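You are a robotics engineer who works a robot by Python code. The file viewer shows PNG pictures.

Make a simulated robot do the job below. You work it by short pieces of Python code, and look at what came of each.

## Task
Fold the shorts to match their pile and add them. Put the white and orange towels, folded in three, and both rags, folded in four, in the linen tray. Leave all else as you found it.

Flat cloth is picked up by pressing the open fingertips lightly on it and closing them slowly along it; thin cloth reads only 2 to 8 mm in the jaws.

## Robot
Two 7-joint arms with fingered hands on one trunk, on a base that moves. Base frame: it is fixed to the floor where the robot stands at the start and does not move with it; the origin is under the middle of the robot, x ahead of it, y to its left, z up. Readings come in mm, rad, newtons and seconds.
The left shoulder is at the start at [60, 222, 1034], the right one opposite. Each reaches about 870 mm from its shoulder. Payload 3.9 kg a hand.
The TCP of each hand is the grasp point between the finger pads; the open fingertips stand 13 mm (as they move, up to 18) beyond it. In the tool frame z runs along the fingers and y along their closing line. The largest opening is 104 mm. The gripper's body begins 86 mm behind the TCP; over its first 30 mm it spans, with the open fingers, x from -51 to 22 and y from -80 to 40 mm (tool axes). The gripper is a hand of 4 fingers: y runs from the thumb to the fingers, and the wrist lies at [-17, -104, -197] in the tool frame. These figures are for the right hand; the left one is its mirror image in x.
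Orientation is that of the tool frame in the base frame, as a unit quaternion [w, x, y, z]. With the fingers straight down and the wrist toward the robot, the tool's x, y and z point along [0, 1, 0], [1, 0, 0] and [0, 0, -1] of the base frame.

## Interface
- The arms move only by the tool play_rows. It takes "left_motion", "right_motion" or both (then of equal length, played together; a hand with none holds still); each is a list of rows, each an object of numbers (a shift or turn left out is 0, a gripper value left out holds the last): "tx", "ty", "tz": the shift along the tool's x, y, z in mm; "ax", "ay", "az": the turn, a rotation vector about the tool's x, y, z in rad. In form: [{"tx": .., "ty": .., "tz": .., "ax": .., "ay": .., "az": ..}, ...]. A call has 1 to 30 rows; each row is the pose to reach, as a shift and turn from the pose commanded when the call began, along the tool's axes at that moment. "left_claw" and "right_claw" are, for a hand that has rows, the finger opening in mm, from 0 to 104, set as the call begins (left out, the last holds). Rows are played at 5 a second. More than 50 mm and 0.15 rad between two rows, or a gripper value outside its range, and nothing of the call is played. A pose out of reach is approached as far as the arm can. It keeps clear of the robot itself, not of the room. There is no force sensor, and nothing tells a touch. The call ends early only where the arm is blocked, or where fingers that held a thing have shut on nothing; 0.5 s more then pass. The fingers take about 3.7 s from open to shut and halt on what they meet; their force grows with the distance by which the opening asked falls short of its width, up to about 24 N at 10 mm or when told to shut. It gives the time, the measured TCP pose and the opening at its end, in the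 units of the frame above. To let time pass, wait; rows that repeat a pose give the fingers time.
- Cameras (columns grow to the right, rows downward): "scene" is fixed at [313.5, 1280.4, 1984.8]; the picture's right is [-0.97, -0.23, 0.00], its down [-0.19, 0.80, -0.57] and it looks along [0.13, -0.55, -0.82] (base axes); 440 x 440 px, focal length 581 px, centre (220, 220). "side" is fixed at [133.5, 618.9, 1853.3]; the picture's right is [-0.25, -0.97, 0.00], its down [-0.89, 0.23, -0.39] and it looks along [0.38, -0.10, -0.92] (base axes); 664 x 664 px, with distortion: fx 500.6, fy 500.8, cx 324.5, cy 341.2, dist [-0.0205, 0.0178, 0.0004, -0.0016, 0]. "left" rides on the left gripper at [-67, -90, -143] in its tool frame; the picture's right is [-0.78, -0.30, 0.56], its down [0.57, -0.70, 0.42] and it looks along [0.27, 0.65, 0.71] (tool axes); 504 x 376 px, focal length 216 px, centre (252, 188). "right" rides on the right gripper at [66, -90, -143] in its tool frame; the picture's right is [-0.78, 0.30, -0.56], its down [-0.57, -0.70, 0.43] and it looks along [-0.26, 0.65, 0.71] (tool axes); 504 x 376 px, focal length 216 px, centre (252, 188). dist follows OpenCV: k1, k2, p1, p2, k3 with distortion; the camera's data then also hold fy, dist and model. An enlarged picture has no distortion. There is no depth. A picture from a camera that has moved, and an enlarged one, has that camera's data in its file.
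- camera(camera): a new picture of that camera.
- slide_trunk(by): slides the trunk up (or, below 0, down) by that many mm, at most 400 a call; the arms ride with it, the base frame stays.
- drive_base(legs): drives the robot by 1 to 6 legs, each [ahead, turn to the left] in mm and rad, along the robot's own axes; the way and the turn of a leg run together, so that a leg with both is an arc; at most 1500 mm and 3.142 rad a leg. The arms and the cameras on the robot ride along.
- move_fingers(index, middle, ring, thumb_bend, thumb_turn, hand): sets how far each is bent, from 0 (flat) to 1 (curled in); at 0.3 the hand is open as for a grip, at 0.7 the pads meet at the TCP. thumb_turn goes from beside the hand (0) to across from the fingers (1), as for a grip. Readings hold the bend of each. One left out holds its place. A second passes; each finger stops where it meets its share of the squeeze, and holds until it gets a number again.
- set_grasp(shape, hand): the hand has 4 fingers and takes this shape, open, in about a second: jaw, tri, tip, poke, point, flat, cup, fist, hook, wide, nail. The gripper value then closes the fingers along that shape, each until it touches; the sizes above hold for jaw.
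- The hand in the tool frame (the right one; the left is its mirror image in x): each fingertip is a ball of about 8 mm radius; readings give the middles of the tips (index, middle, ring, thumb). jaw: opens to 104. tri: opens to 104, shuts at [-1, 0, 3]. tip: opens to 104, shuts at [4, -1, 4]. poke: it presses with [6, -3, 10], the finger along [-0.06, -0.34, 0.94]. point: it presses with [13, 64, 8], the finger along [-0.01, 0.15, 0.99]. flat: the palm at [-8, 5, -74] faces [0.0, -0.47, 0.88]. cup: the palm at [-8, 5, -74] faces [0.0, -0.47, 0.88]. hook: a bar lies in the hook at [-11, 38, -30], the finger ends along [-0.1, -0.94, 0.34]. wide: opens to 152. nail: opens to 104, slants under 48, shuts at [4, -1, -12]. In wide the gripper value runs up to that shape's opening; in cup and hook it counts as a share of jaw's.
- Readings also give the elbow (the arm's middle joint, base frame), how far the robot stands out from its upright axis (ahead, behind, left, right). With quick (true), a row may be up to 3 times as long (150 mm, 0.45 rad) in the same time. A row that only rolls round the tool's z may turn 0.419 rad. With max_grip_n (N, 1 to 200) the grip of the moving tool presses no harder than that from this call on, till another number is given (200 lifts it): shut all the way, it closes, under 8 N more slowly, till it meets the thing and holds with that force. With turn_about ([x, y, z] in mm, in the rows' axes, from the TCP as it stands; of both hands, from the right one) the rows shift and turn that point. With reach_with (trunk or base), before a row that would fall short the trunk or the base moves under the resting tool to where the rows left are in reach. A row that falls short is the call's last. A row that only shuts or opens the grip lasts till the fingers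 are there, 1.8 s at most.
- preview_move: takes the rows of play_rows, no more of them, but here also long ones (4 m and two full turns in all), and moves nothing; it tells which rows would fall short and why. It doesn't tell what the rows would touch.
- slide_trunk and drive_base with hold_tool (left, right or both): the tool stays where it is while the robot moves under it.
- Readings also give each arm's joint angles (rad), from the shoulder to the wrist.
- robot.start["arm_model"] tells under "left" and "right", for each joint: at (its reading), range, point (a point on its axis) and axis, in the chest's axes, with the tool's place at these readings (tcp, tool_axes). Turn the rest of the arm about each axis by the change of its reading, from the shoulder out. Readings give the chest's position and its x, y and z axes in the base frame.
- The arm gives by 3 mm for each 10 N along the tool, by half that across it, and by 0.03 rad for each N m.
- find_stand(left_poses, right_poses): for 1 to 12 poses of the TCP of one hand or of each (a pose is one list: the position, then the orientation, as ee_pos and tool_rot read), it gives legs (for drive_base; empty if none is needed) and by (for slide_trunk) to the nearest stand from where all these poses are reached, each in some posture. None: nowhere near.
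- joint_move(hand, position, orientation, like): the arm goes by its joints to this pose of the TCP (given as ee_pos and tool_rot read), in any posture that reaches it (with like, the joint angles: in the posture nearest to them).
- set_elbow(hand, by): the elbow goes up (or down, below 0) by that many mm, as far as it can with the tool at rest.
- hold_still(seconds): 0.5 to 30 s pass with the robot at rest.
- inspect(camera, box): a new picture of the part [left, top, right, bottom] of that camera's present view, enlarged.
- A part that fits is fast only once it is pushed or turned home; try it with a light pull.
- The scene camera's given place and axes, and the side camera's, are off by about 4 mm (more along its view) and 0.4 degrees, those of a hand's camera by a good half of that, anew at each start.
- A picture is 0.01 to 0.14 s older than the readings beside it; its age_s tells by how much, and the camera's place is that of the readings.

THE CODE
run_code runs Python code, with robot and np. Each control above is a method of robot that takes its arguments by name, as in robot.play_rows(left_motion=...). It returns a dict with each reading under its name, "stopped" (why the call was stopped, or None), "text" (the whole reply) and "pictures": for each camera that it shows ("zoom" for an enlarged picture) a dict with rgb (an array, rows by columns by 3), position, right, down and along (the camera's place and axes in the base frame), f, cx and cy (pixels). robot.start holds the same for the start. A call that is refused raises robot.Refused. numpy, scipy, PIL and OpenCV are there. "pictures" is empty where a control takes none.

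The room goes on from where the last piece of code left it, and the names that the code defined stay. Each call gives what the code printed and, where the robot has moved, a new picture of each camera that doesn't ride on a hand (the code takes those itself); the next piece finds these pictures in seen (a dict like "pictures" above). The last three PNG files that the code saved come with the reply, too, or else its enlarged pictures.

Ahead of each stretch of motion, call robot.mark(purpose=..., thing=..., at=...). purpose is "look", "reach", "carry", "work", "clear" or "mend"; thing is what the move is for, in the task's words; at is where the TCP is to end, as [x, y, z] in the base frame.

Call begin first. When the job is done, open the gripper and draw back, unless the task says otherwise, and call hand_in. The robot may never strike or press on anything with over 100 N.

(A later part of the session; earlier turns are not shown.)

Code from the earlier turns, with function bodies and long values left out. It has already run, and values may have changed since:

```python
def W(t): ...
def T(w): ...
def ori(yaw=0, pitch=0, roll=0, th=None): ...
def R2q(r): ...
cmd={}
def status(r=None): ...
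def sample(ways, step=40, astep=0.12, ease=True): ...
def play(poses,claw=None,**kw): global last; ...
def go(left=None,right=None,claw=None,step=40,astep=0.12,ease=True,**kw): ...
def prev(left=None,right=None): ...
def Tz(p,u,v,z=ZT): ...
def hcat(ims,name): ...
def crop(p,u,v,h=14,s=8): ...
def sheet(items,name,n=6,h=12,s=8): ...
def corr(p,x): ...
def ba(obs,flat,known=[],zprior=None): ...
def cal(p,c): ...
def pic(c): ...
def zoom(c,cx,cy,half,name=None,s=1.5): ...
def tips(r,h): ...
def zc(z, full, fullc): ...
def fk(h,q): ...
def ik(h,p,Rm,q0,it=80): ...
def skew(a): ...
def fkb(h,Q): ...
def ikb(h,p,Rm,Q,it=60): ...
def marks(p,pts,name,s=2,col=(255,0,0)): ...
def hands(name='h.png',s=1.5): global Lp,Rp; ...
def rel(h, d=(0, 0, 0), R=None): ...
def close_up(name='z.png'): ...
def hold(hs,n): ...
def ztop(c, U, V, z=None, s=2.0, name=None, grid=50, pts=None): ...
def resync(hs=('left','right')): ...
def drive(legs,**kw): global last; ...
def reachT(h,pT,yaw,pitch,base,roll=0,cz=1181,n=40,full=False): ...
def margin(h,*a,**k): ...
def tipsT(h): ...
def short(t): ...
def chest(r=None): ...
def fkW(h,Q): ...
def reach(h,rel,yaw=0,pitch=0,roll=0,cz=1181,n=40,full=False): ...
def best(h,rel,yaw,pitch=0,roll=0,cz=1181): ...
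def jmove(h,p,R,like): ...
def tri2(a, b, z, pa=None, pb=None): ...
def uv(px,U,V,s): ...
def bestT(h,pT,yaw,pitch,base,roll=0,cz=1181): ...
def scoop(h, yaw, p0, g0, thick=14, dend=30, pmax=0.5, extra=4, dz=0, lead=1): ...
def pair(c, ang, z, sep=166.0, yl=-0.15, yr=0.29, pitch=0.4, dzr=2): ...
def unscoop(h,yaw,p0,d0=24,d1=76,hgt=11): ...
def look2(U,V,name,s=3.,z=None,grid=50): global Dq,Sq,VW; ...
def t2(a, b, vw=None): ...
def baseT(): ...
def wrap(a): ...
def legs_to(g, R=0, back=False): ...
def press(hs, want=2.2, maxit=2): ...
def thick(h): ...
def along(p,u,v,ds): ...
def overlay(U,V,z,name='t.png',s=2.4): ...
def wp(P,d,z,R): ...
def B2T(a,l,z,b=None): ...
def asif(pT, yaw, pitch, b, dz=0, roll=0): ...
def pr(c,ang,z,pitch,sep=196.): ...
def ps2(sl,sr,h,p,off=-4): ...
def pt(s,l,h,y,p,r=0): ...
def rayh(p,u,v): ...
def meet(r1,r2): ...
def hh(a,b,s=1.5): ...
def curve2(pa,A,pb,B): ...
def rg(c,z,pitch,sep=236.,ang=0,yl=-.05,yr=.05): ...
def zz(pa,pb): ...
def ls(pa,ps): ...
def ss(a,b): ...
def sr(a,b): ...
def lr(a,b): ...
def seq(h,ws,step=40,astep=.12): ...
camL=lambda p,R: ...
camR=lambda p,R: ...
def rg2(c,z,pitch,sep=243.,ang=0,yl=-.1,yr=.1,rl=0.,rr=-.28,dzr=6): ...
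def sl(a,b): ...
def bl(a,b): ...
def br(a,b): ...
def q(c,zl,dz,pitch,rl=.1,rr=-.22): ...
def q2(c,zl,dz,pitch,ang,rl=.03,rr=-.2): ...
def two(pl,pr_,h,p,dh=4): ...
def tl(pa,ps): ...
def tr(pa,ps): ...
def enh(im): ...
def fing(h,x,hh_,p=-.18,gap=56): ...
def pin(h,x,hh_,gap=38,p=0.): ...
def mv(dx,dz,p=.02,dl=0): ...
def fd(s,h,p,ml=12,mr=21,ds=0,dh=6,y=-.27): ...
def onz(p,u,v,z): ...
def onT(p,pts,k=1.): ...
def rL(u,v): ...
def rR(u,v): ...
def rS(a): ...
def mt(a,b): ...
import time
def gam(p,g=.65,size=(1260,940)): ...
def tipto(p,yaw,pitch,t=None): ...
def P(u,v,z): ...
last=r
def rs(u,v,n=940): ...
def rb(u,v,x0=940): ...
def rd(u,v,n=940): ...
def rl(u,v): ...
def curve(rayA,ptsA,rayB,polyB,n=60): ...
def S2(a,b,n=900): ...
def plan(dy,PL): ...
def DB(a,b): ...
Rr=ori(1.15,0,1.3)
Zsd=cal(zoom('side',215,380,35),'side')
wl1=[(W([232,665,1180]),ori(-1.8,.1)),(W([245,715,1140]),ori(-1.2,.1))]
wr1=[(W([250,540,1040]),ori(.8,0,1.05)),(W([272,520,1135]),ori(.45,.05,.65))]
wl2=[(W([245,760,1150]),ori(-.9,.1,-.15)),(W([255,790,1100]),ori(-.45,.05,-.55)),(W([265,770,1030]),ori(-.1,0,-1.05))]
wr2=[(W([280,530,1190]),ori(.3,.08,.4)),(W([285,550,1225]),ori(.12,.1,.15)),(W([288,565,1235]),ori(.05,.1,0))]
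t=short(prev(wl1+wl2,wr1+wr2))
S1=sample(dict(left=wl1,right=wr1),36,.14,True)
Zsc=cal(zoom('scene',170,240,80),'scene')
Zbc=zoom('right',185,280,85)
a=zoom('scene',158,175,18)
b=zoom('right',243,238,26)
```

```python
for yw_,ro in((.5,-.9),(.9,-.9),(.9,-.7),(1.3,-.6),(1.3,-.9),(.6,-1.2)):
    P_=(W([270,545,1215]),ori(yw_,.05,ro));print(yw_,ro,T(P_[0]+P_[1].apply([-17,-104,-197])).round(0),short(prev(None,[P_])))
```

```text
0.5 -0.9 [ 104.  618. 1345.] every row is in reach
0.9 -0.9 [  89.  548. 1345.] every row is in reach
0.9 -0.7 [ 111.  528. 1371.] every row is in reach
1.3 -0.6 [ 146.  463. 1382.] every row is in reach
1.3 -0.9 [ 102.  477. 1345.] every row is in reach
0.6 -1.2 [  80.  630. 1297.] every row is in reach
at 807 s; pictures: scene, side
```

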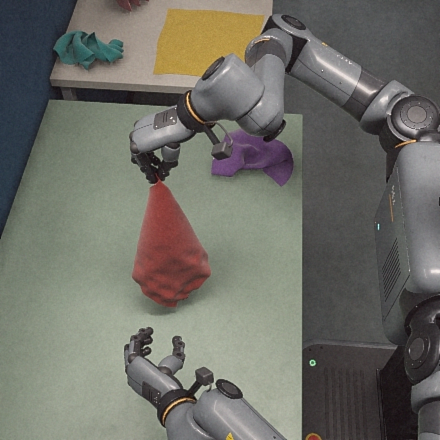

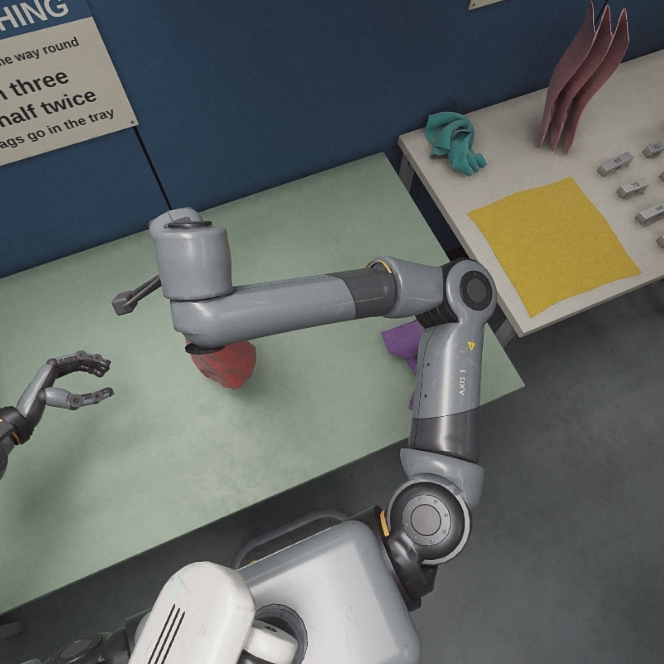

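```python
ims=[]
for i in range(3):
    ims.append(gam(zoom('scene',170,262,55),.7,(620,620)));time.sleep(.7)
hcat(ims,'z.png')
```

```text
at 807 s; pictures: z.png
```

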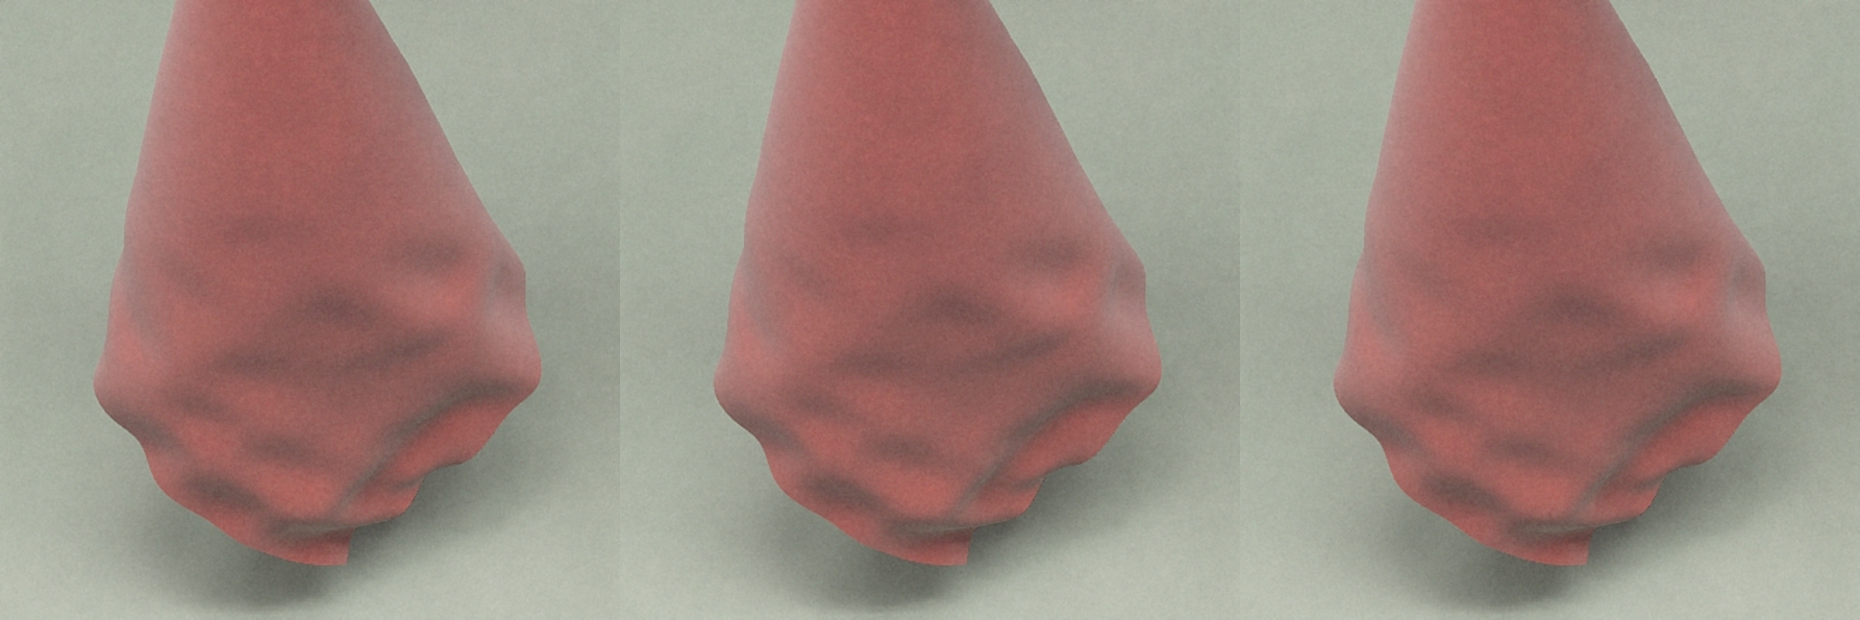

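```python
w=[(W([285,560,1238]),ori(.8,.05,-.9))];t=short(prev(None,w));print(t)
if t.startswith('every'):
    go(right=w,astep=.13);status();print(thick('right'));hands('h.png')
    Zsc=cal(zoom('scene',170,240,85),'scene');Zsd=cal(zoom('side',215,340,75),'side');hcat([gam(Zsc,.7,(900,900)),gam(Zsd,.7,(900,900))],'z.png')
```

```text
every row is in reach
left T [ 265.3  770.9 1029.2] err [ 0.1  0.9 -0.8] rot err 0.005 gap 34.7 elb [-123. 1115. 1204.] q [ 0.36  1.65 -0.46  2.21  2.28 -0.35  0.46]
right T [ 285.   560.2 1237.2] err [-0.   0.2 -0.8] rot err 0.004 gap 0.0 elb [  74.  239. 1286.] q [ 1.66  1.02 -1.1   2.28  0.87 -1.64  0.47]
base [-250.  609.] -0.002 chest z 1180.5 t 809.5 stopped None
[-2.4  1. ]
at 812 s; pictures: scene, side, h.png, z.png
```

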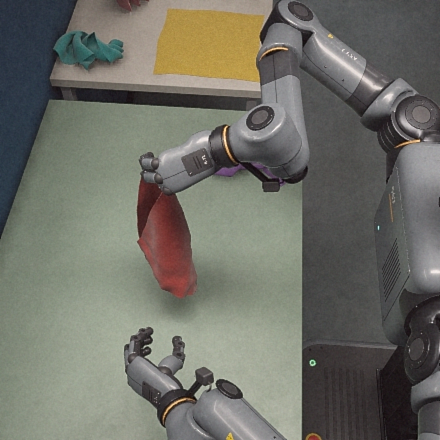

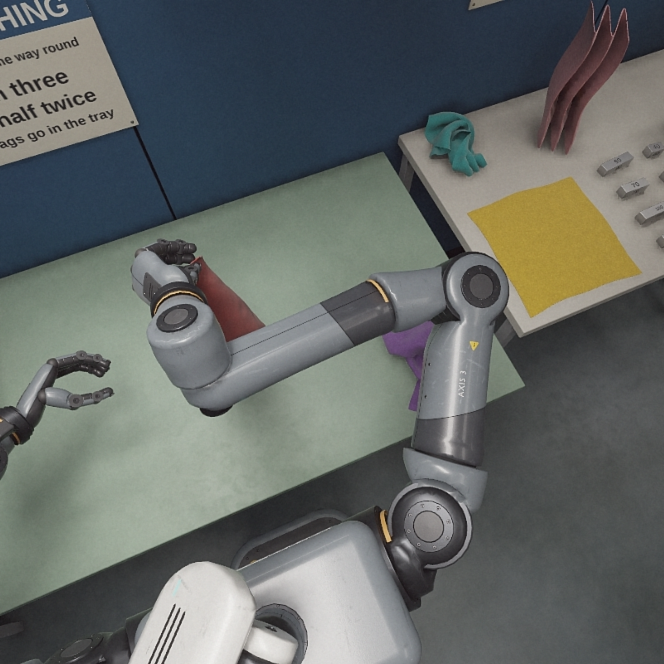

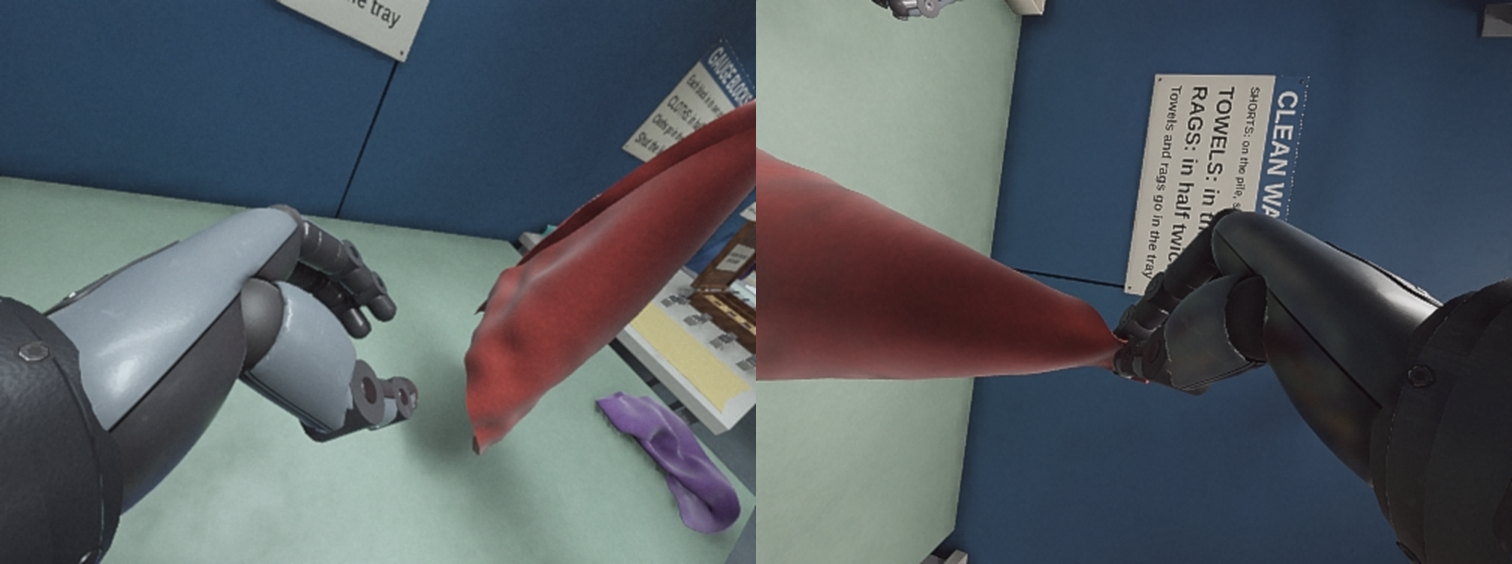

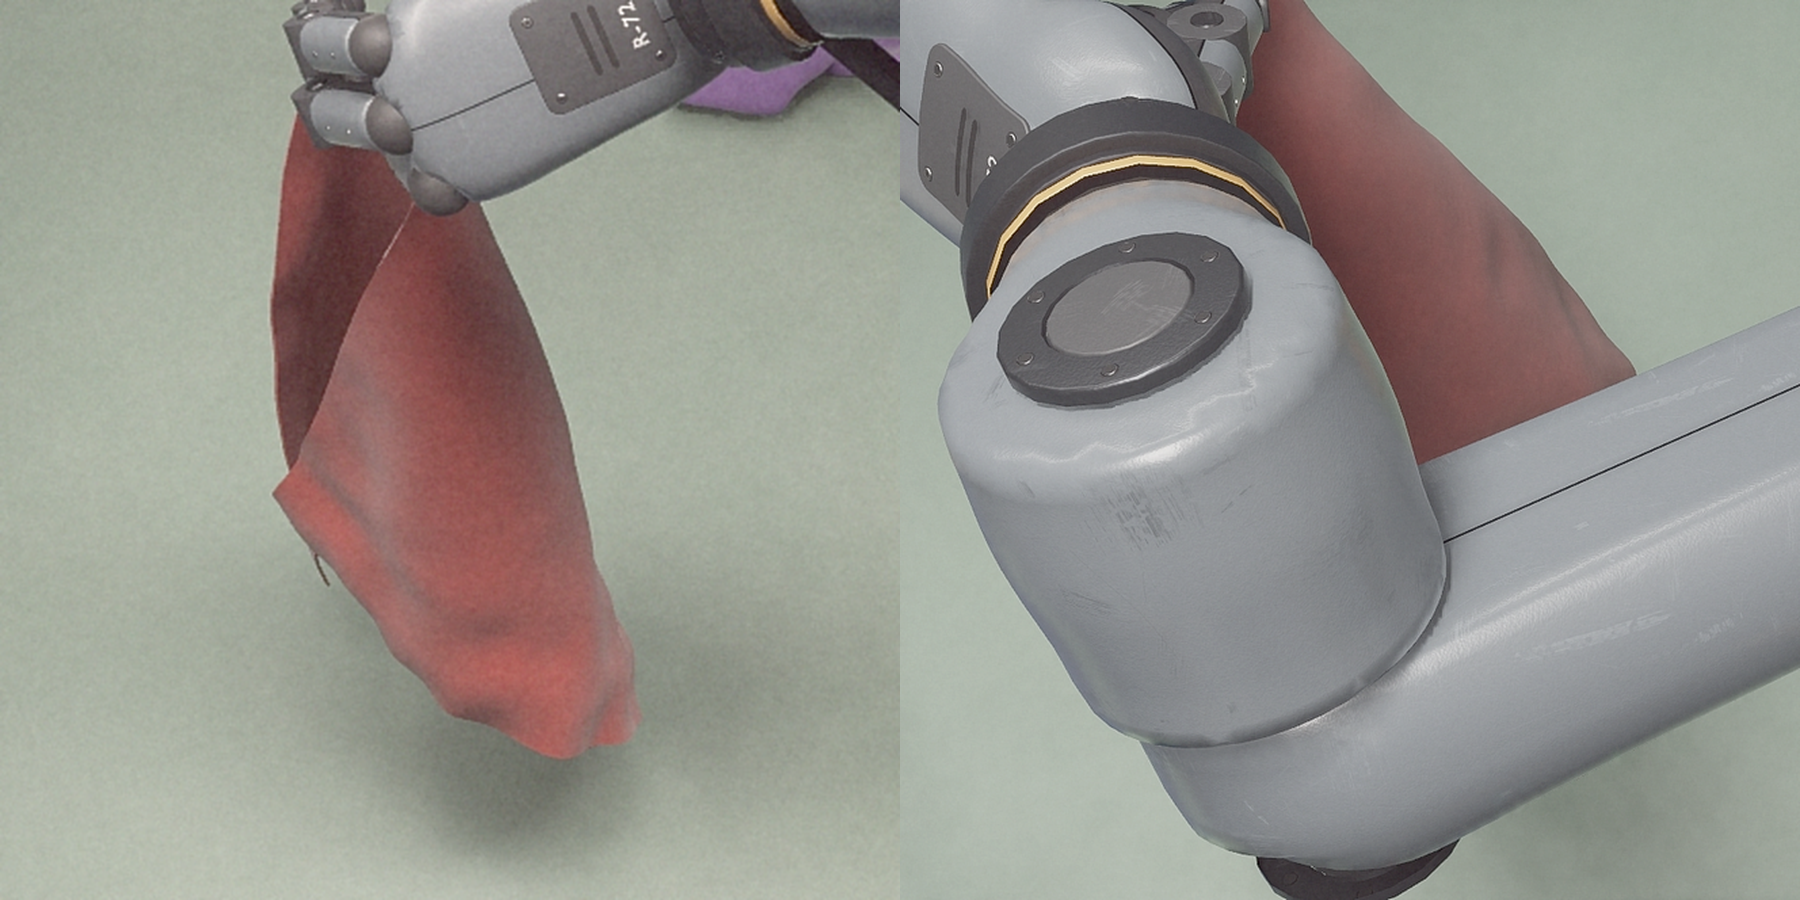

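```python
Zsc=cal(zoom('scene',155,250,35),'scene');Lz=zoom('left',345,195,50);hcat([gam(Zsc,.7,(752,752)),gam(Lz,.65,(1008,752))],'z.png')
def SL(a,b): return mt(rayh(Zsc,a[0]*440/752,a[1]*440/752),rayh(Lz,(b[0]-752)/2,b[1]/2))
```

```text
at 814 s; pictures: z.png
```

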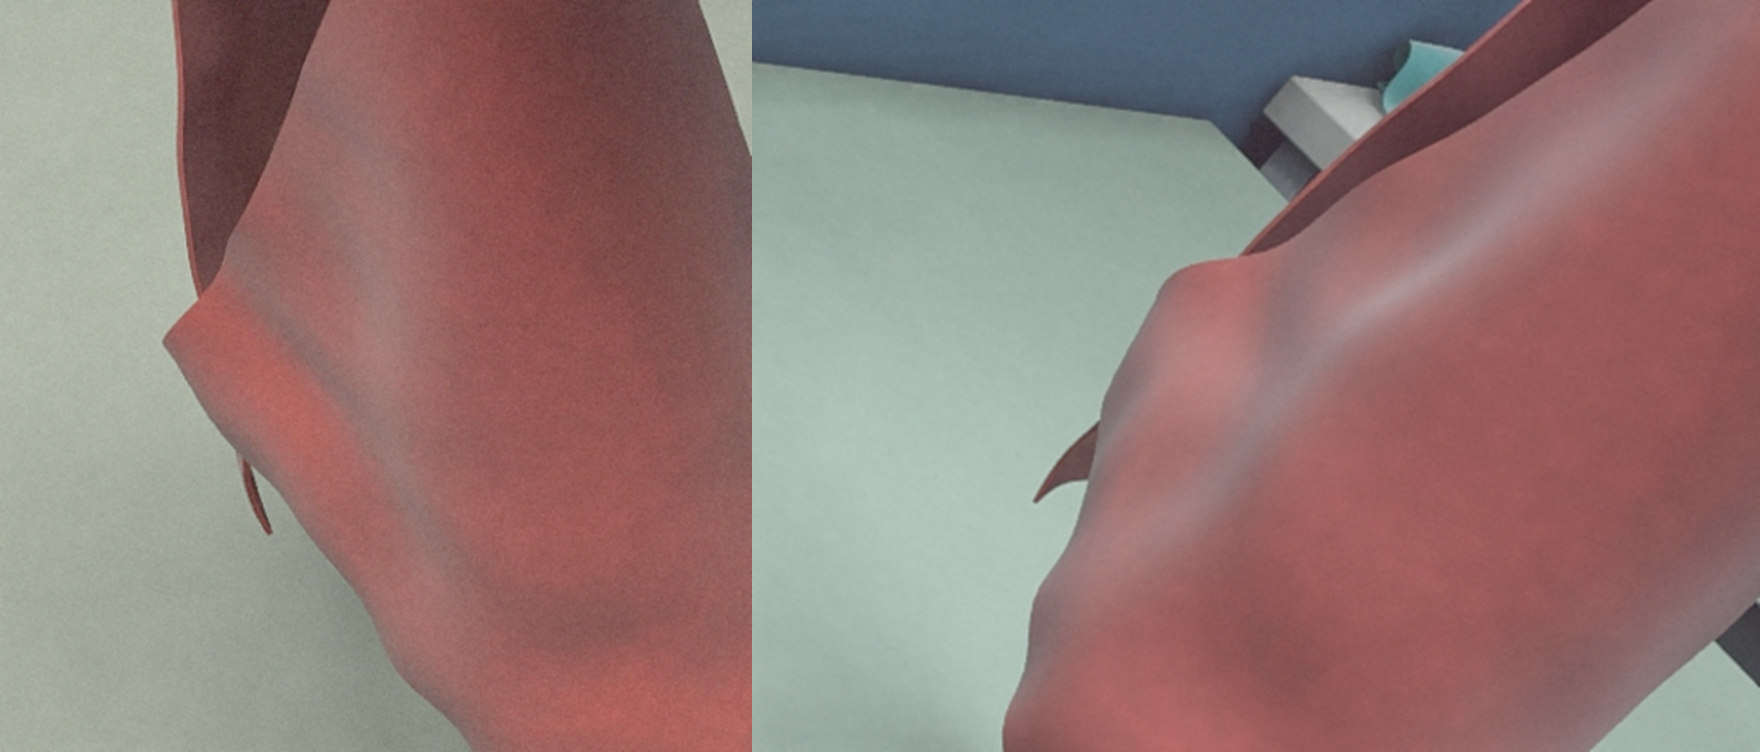

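```python
print('sharp',SL((270,534),(1035,502)));print('bump',SL((163,342),(1178,272)));print('notch',SL((222,272),(1285,240)))
```

```text
sharp (array([334., 579., 955.]), np.float64(4.3))
bump (array([ 347.,  574., 1016.]), np.float64(2.9))
notch (array([ 335.,  571., 1036.]), np.float64(3.7))
at 814 s; pictures: none, as the robot has not moved
```

```python
w=[(W([305,560,1240]),ori(1.65,.05,-1.15))];t=short(prev(None,w));print(t)
if t.startswith('every'):
    go(right=w,astep=.13);status();print(thick('right'));hands('h.png')
    Zsc=cal(zoom('scene',160,240,75),'scene');Lz=zoom('left',385,180,110);hcat([gam(Zsc,.65,(752,752)),gam(Lz,.6,(1008,752))],'z.png')
```

```text
every row is in reach
left T [ 265.2  770.7 1029.1] err [ 0.1  0.7 -0.9] rot err 0.005 gap 34.7 elb [-123. 1115. 1205.] q [ 0.36  1.65 -0.46  2.21  2.27 -0.35  0.46]
right T [ 305.8  559.6 1239.6] err [ 0.8 -0.2 -0.4] rot err 0.006 gap 0.0 elb [ -28.  137. 1259.] q [ 1.33  1.49 -0.97  2.4   0.97 -0.56 -0.28]
base [-250.  609.] -0.002 chest z 1181.2 t 816.0 stopped None
[-1.   0.1]
at 818 s; pictures: scene, side, h.png, z.png
```

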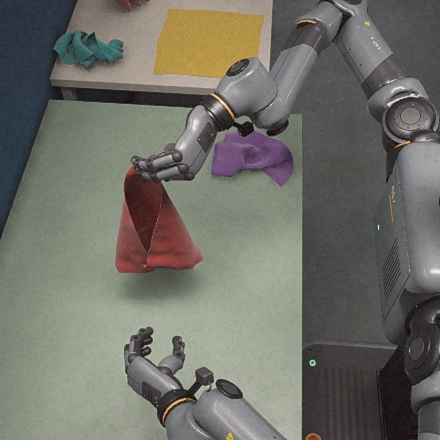

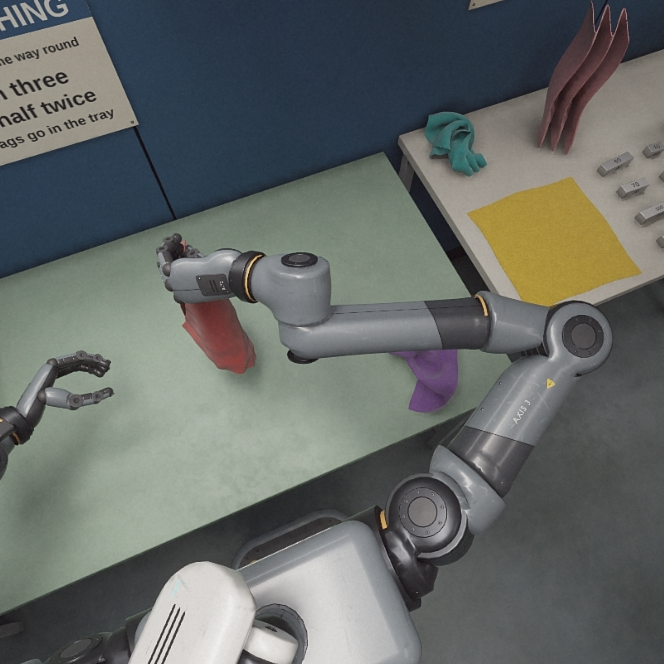

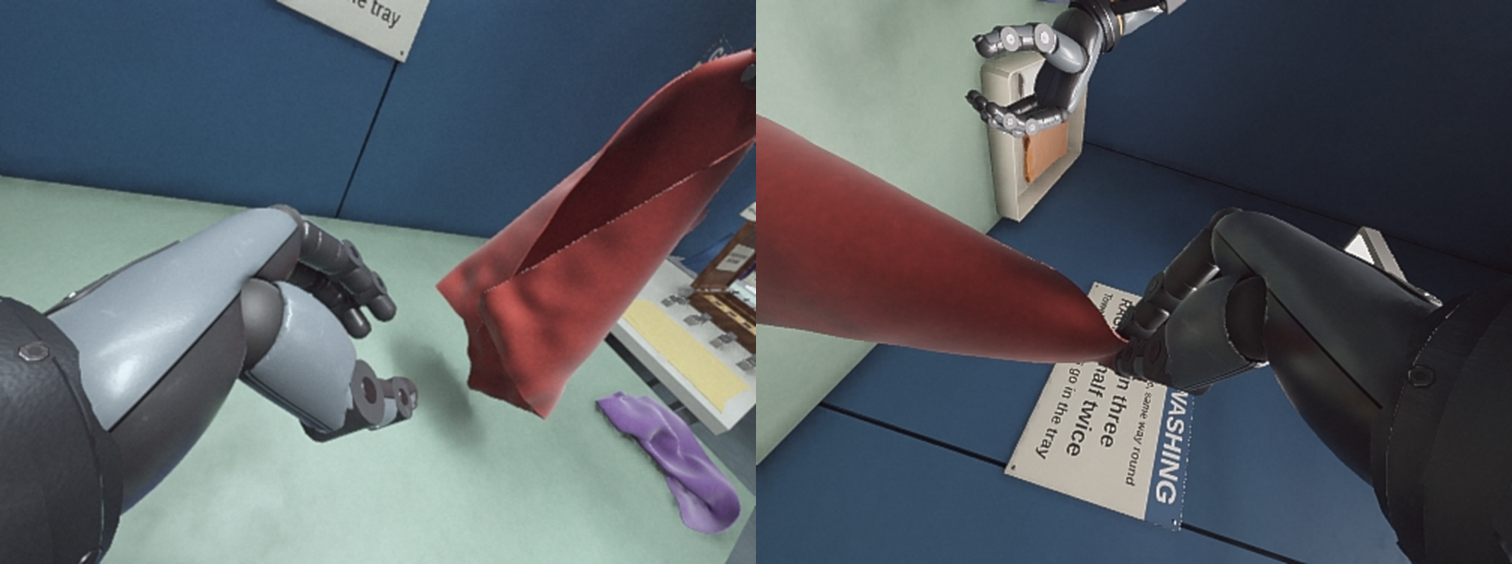

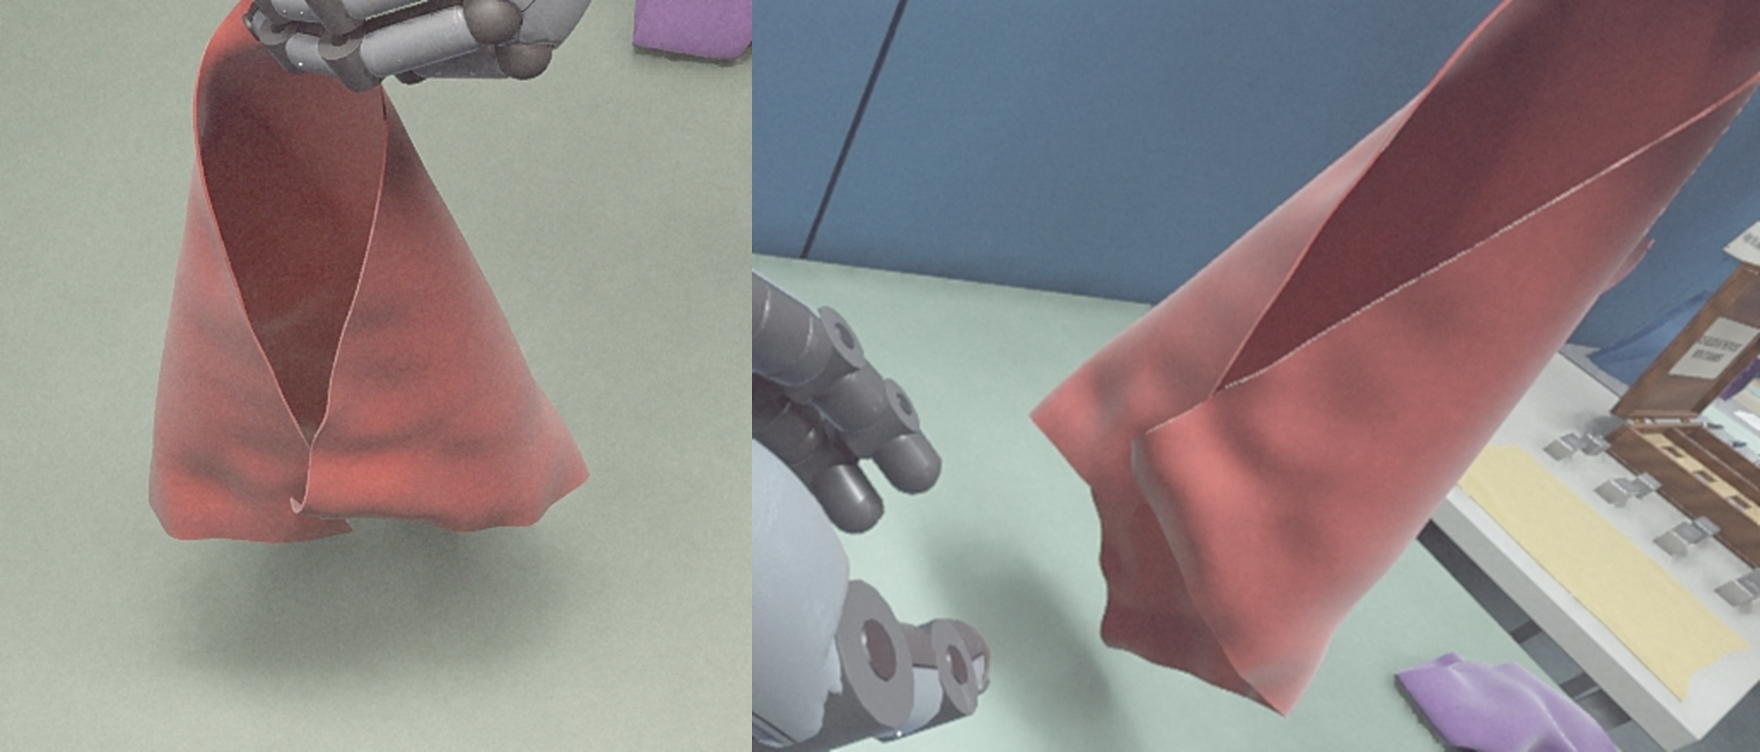

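```python
Zsd=cal(zoom('side',205,325,45),'side');gam(Zsd,.65,(752,752)).save('z.png')
print(SL((300,505),(1140,437)),SL((588,475),(1287,714)))
Zsc0=Zsc
def rs(u,v): return rayh(Zsc,u*440/752,v*440/752)
def rd(u,v): return rayh(Zsd,u*664/752,v*664/752)
def rl(u,v): return rayh(Lz,(u-752)/2,v/2)
```

```text
(array([ 325.,  607., 1000.]), np.float64(4.1)) (array([219., 544., 934.]), np.float64(0.3))
at 818 s; pictures: z.png
```

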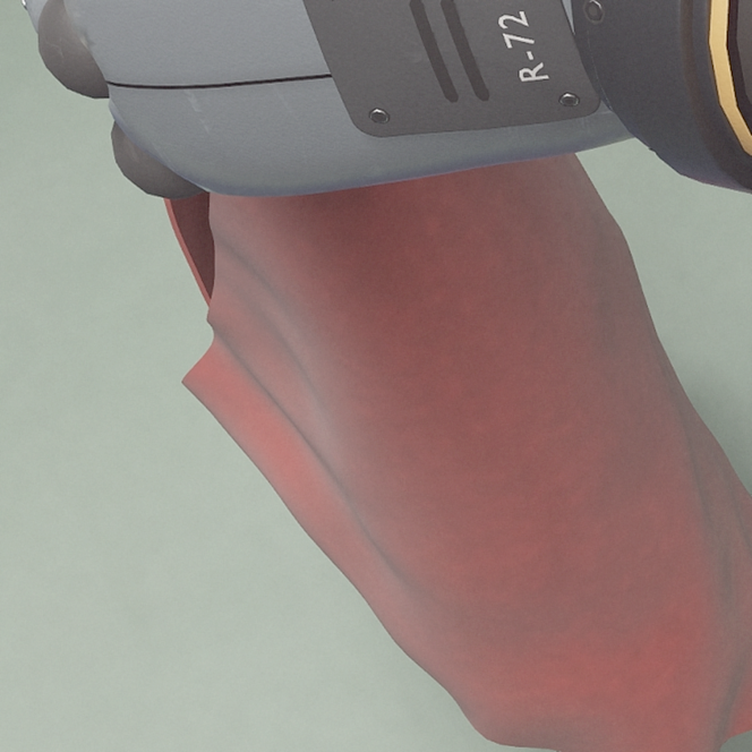

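```python
print(mt(rs(298,510),rd(183,381)))
curve(rs,[(308,470),(312,447),(327,410),(338,360),(355,300),(372,230)],rd,[(183,381),(212,340),(208,320),(213,280),(213,230),(210,190),(205,120)])
print('side edge');curve(rs,[(300,420),(270,350),(240,285)],rd,[(235,350),(210,305),(185,250),(165,198),(150,150)])
print('flap bottom');curve(rs,[(340,517),(400,521),(470,530)],rd,[(183,381),(260,465),(330,560),(400,650),(460,710),(490,740)])
```

```text
(array([ 321.,  615., 1014.]), np.float64(1.1))
(308, 470) [ 317.  607. 1030.] 0.1
(312, 447) [ 315.  604. 1042.] 0.1
(327, 410) [ 308.  600. 1064.] 0.0
(338, 360) [ 302.  594. 1090.] 0.0
(355, 300) [ 293.  588. 1122.] 0.0
(372, 230) [ 285.  582. 1158.] 0.1
side edge
(300, 420) [ 318.  601. 1057.] 0.0
(270, 350) [ 325.  598. 1099.] 0.0
(240, 285) [ 326.  592. 1120.] 22.4
flap bottom
(340, 517) [ 307.  609. 1000.] 0.1
(400, 521) [286. 602. 988.] 0.1
(470, 530) [260. 594. 970.] 0.1
at 818 s; pictures: none, as the robot has not moved
```

```python
Rl=ori(-.65,0,-1.3);f=Rl.apply([0,0,1]);K=W([294,586,1100])
w=[(W([320,700,1085]),ori(-.4,0,-1.2)),(K-f*55,Rl),(K-f*25,Rl)]
robot.mark(purpose='mend',thing='red rag',at=[float(x) for x in K])
t=short(prev(w+[(K,Rl)],None));print(t,T(camL(K,Rl)),T(camR(*cmd['right'])))
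if t.startswith('every'):
    go(left=w,step=32,claw=dict(left=24));status();print(tipsT('left'))
    Zsc=cal(zoom('scene',150,235,45),'scene');Lz=zoom('left',275,215,70);hcat([gam(Zsc,.65,(752,752)),gam(Lz,.6,(1008,752))],'z.png')
```

```text
every row is in reach [ 294.89397331  735.89047475 1202.81073092] [ 155.11304702  458.0249966  1233.67544417]
left T [ 309.4  605.8 1105.9] err [ 0.7  0.8 -0.8] rot err 0.007 gap 23.2 elb [  45. 1009. 1103.] q [ 0.9   0.89 -0.62  1.64  2.3  -0.97  0.38]
right T [ 306.1  559.6 1239.3] err [ 1.1 -0.2 -0.7] rot err 0.004 gap 0.0 elb [ -28.  137. 1259.] q [ 1.33  1.49 -0.97  2.4   0.97 -0.56 -0.28]
base [-250.  609.] -0.002 chest z 1181.3 t 819.8 stopped None
[[ 321.  589. 1114.]
 [ 325.  593. 1094.]
 [ 330.  601. 1076.]
 [ 290.  616. 1105.]]
at 821 s; pictures: scene, side, z.png
```

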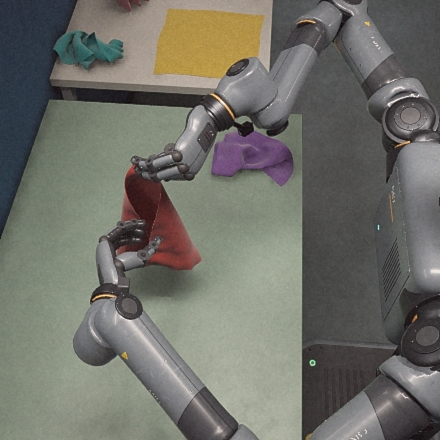

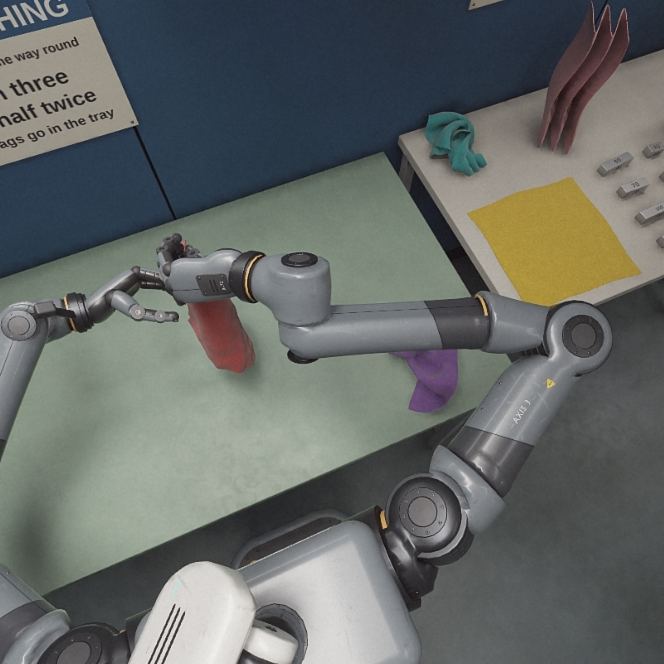

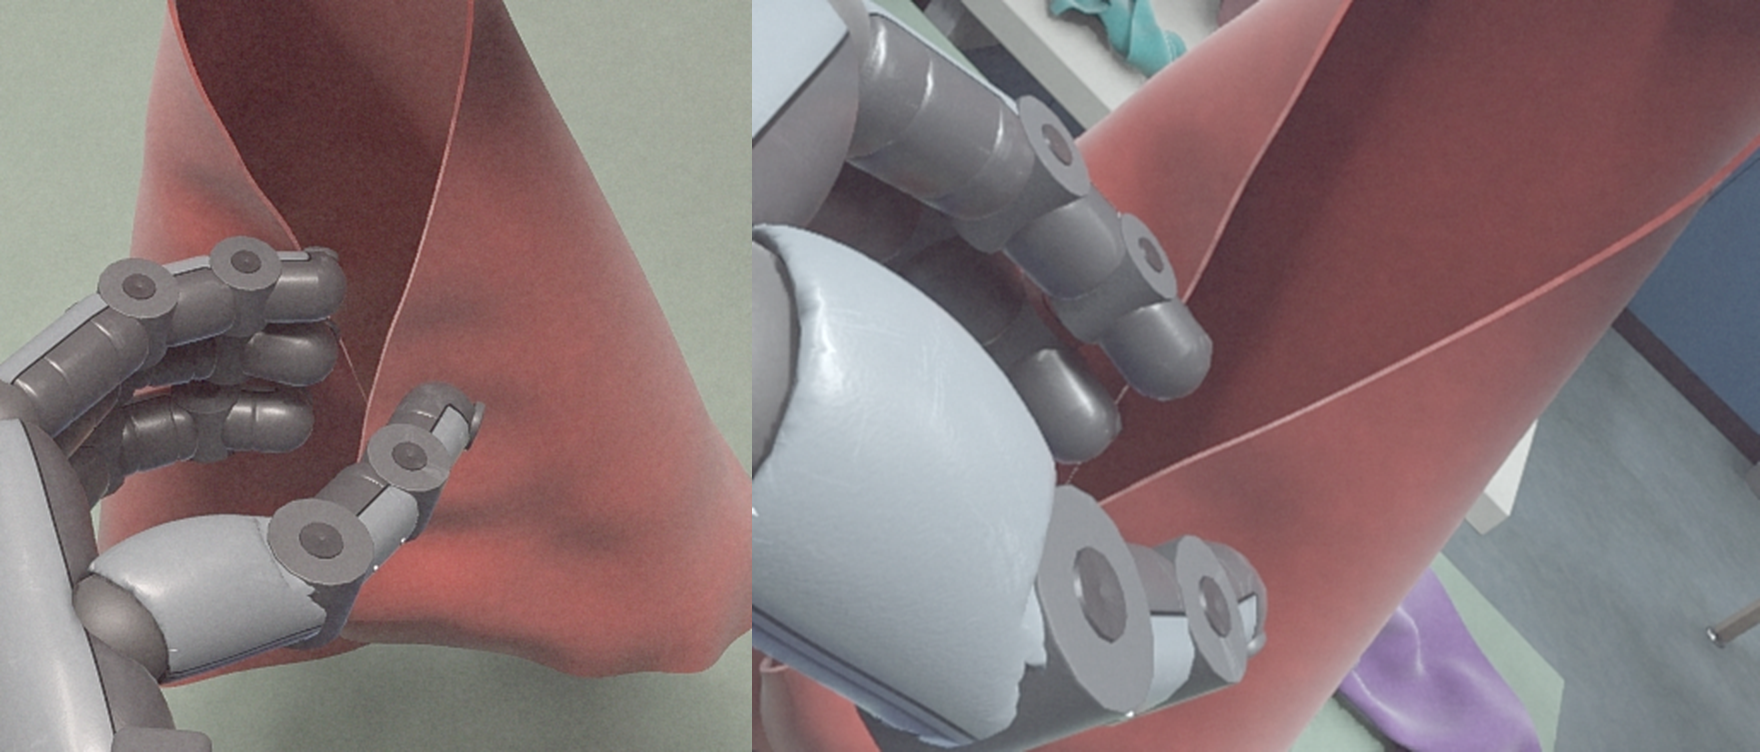

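```python
play({'left':[(W([300,598,1116]),Rl),(W([289,584,1122]),Rl),(W([281,572,1122]),Rl)]});status();print(tipsT('left'))
Zsc=cal(zoom('scene',155,225,45),'scene');Lz=zoom('left',275,215,70);hcat([gam(Zsc,.65,(752,752)),gam(Lz,.6,(1008,752))],'z.png')
```

```text
left T [ 281.1  572.9 1121.3] err [ 0.   0.9 -0.7] rot err 0.007 gap 23.2 elb [  46. 1011. 1108.] q [ 0.92  0.91 -0.65  1.78  2.25 -0.85  0.49]
right T [ 305.8  559.6 1239.5] err [ 0.8 -0.2 -0.5] rot err 0.004 gap 0.0 elb [ -28.  137. 1259.] q [ 1.33  1.49 -0.97  2.4   0.97 -0.56 -0.28]
base [-250.  609.] -0.002 chest z 1181.3 t 822.4 stopped None
[[ 293.  556. 1129.]
 [ 297.  560. 1110.]
 [ 302.  568. 1091.]
 [ 262.  583. 1120.]]
at 823 s; pictures: scene, side, z.png
```

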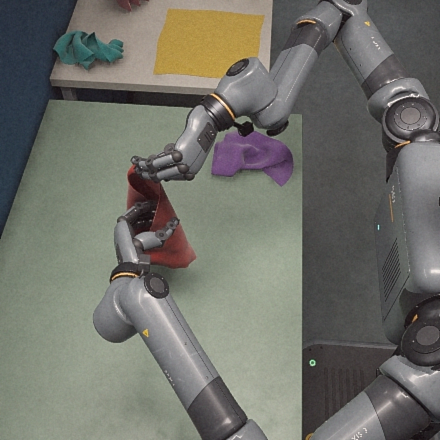

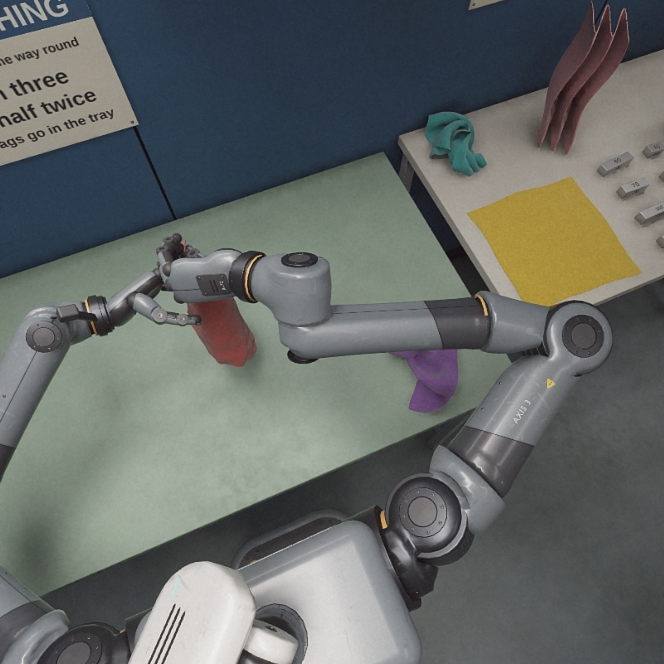

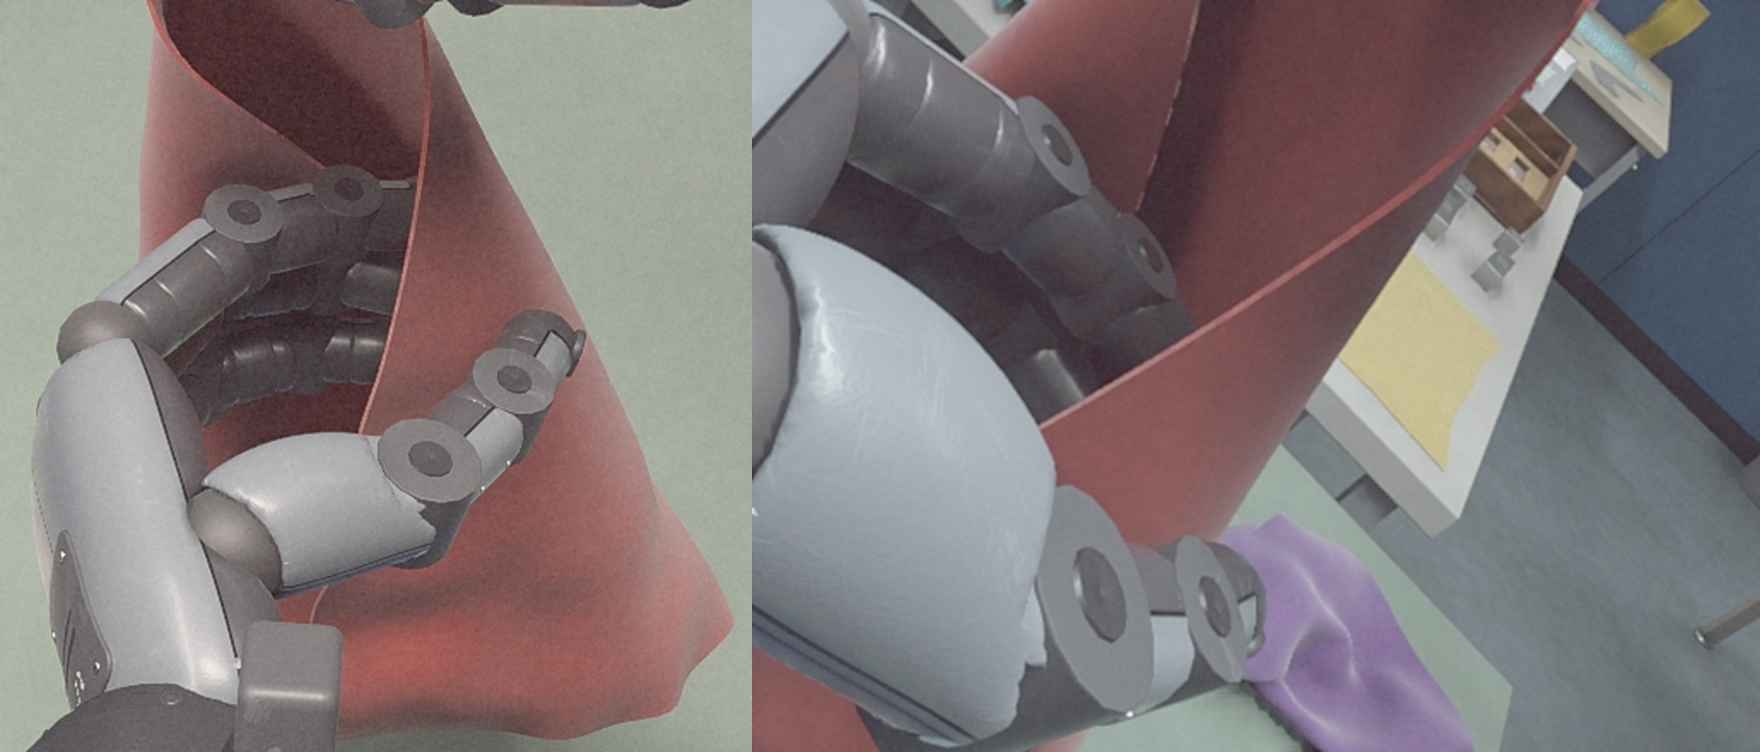

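```python
play({'left':[(W(p),Rl) for p in([282,573,1119],[284,574,1110],[287,577,1095],[291,581,1078],[295,585,1060],[297,588,1048])]},claw=dict(left=12));status();print(tipsT('left'))
Zsc=cal(zoom('scene',155,245,45),'scene');Lz=zoom('left',275,225,75);hcat([gam(Zsc,.65,(752,752)),gam(Lz,.6,(1008,752))],'z.png')
```

```text
left T [ 297.4  588.7 1046.9] err [ 0.3  0.7 -1.1] rot err 0.007 gap 9.2 elb [  38. 1003. 1078.] q [ 0.83  0.84 -0.68  1.65  2.27 -0.9   0.3 ]
right T [ 305.6  559.7 1239.5] err [ 0.6 -0.2 -0.5] rot err 0.004 gap 0.0 elb [ -28.  137. 1259.] q [ 1.33  1.49 -0.97  2.4   0.97 -0.56 -0.28]
base [-250.  609.] -0.002 chest z 1181.1 t 828.0 stopped None
[[ 303.  578. 1053.]
 [ 307.  579. 1035.]
 [ 309.  590. 1018.]
 [ 286.  593. 1046.]]
at 829 s; pictures: scene, side, z.png
```

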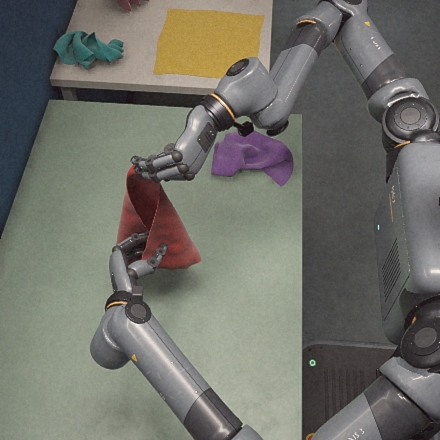

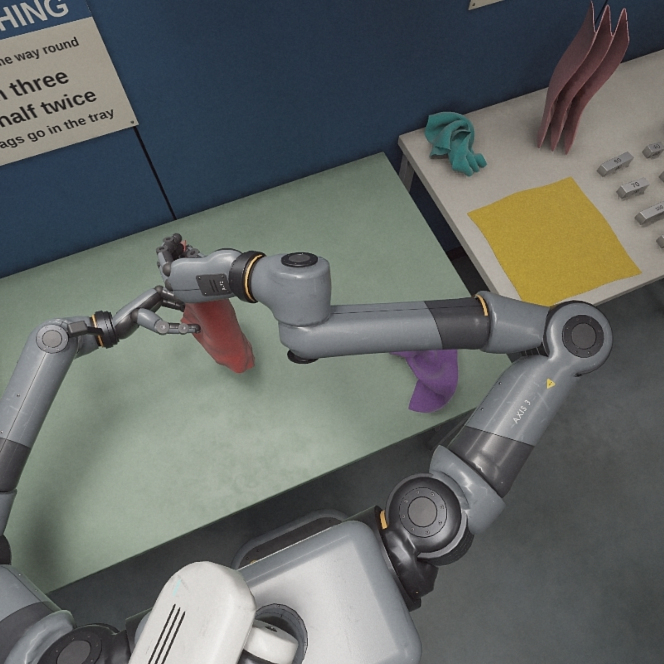

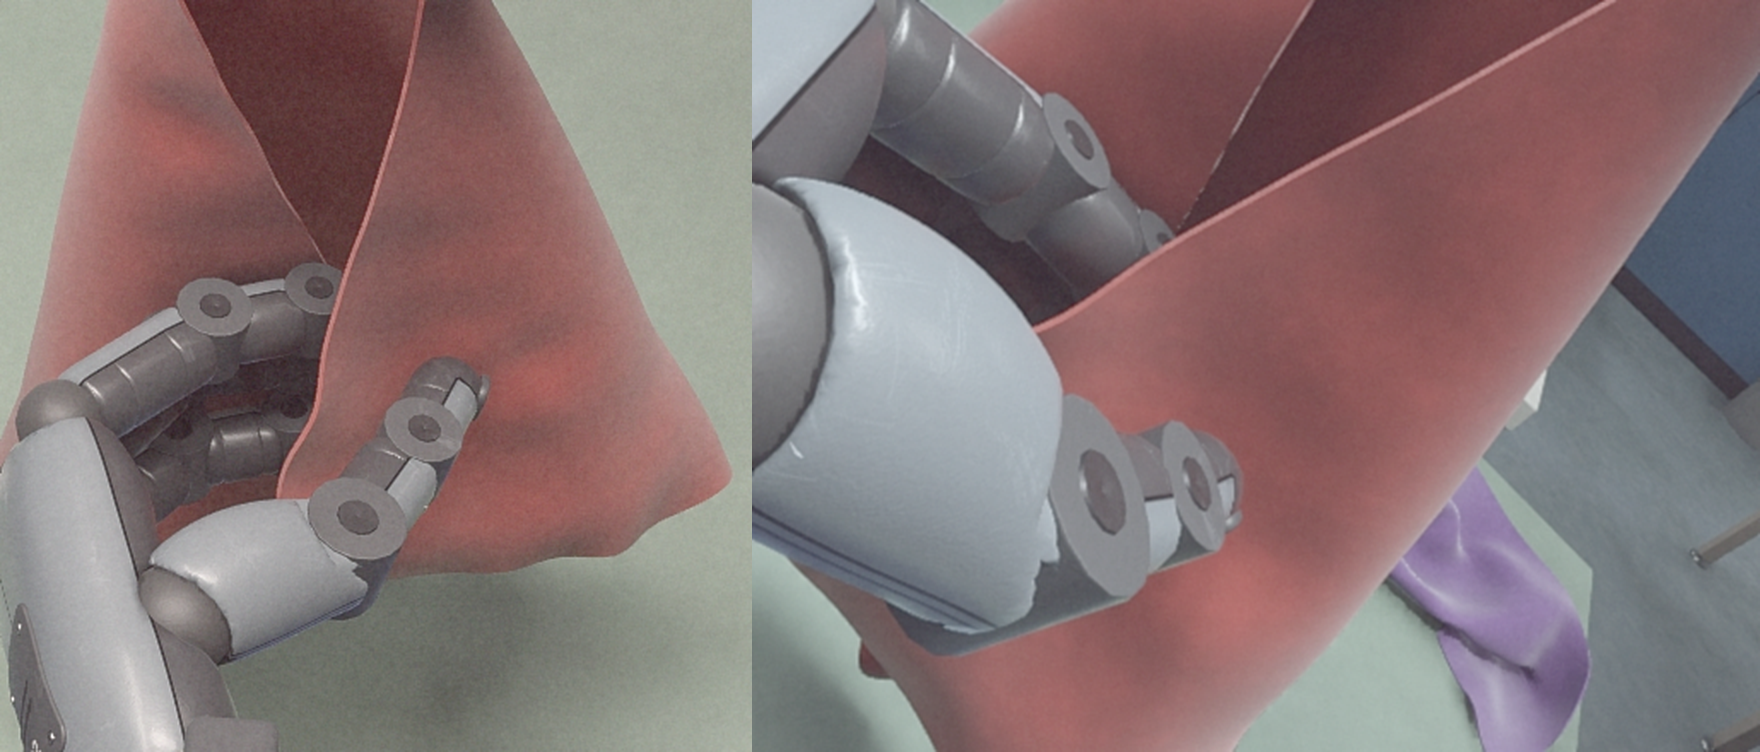

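```python
play({'left':[(W(p),Rl) for p in([301,593,1036],[306,599,1022],[310,603,1010],[312,605,1000])]});status();print(tipsT('left'))
Zsc=cal(zoom('scene',155,262,45),'scene');Lz=zoom('left',275,225,75);hcat([gam(Zsc,.65,(752,752)),gam(Lz,.6,(1008,752))],'z.png')
Zsd=cal(zoom('side',195,335,45),'side');gam(Zsd,.65,(752,752)).save('a.png')
```

```text
left T [312.6 605.5 999. ] err [ 0.5  0.6 -1. ] rot err 0.007 gap 13.3 elb [  36.  990. 1057.] q [ 0.78  0.78 -0.66  1.51  2.26 -0.98  0.18]
right T [ 306.   559.7 1239.5] err [ 1.  -0.1 -0.5] rot err 0.004 gap 0.0 elb [ -28.  137. 1259.] q [ 1.33  1.49 -0.97  2.4   0.97 -0.56 -0.28]
base [-250.  609.] -0.002 chest z 1181.1 t 832.9 stopped None
[[ 320.  592. 1006.]
 [ 322.  597.  987.]
 [ 329.  604.  969.]
 [ 300.  612.  998.]]
at 834 s; pictures: scene, side, z.png, a.png
```

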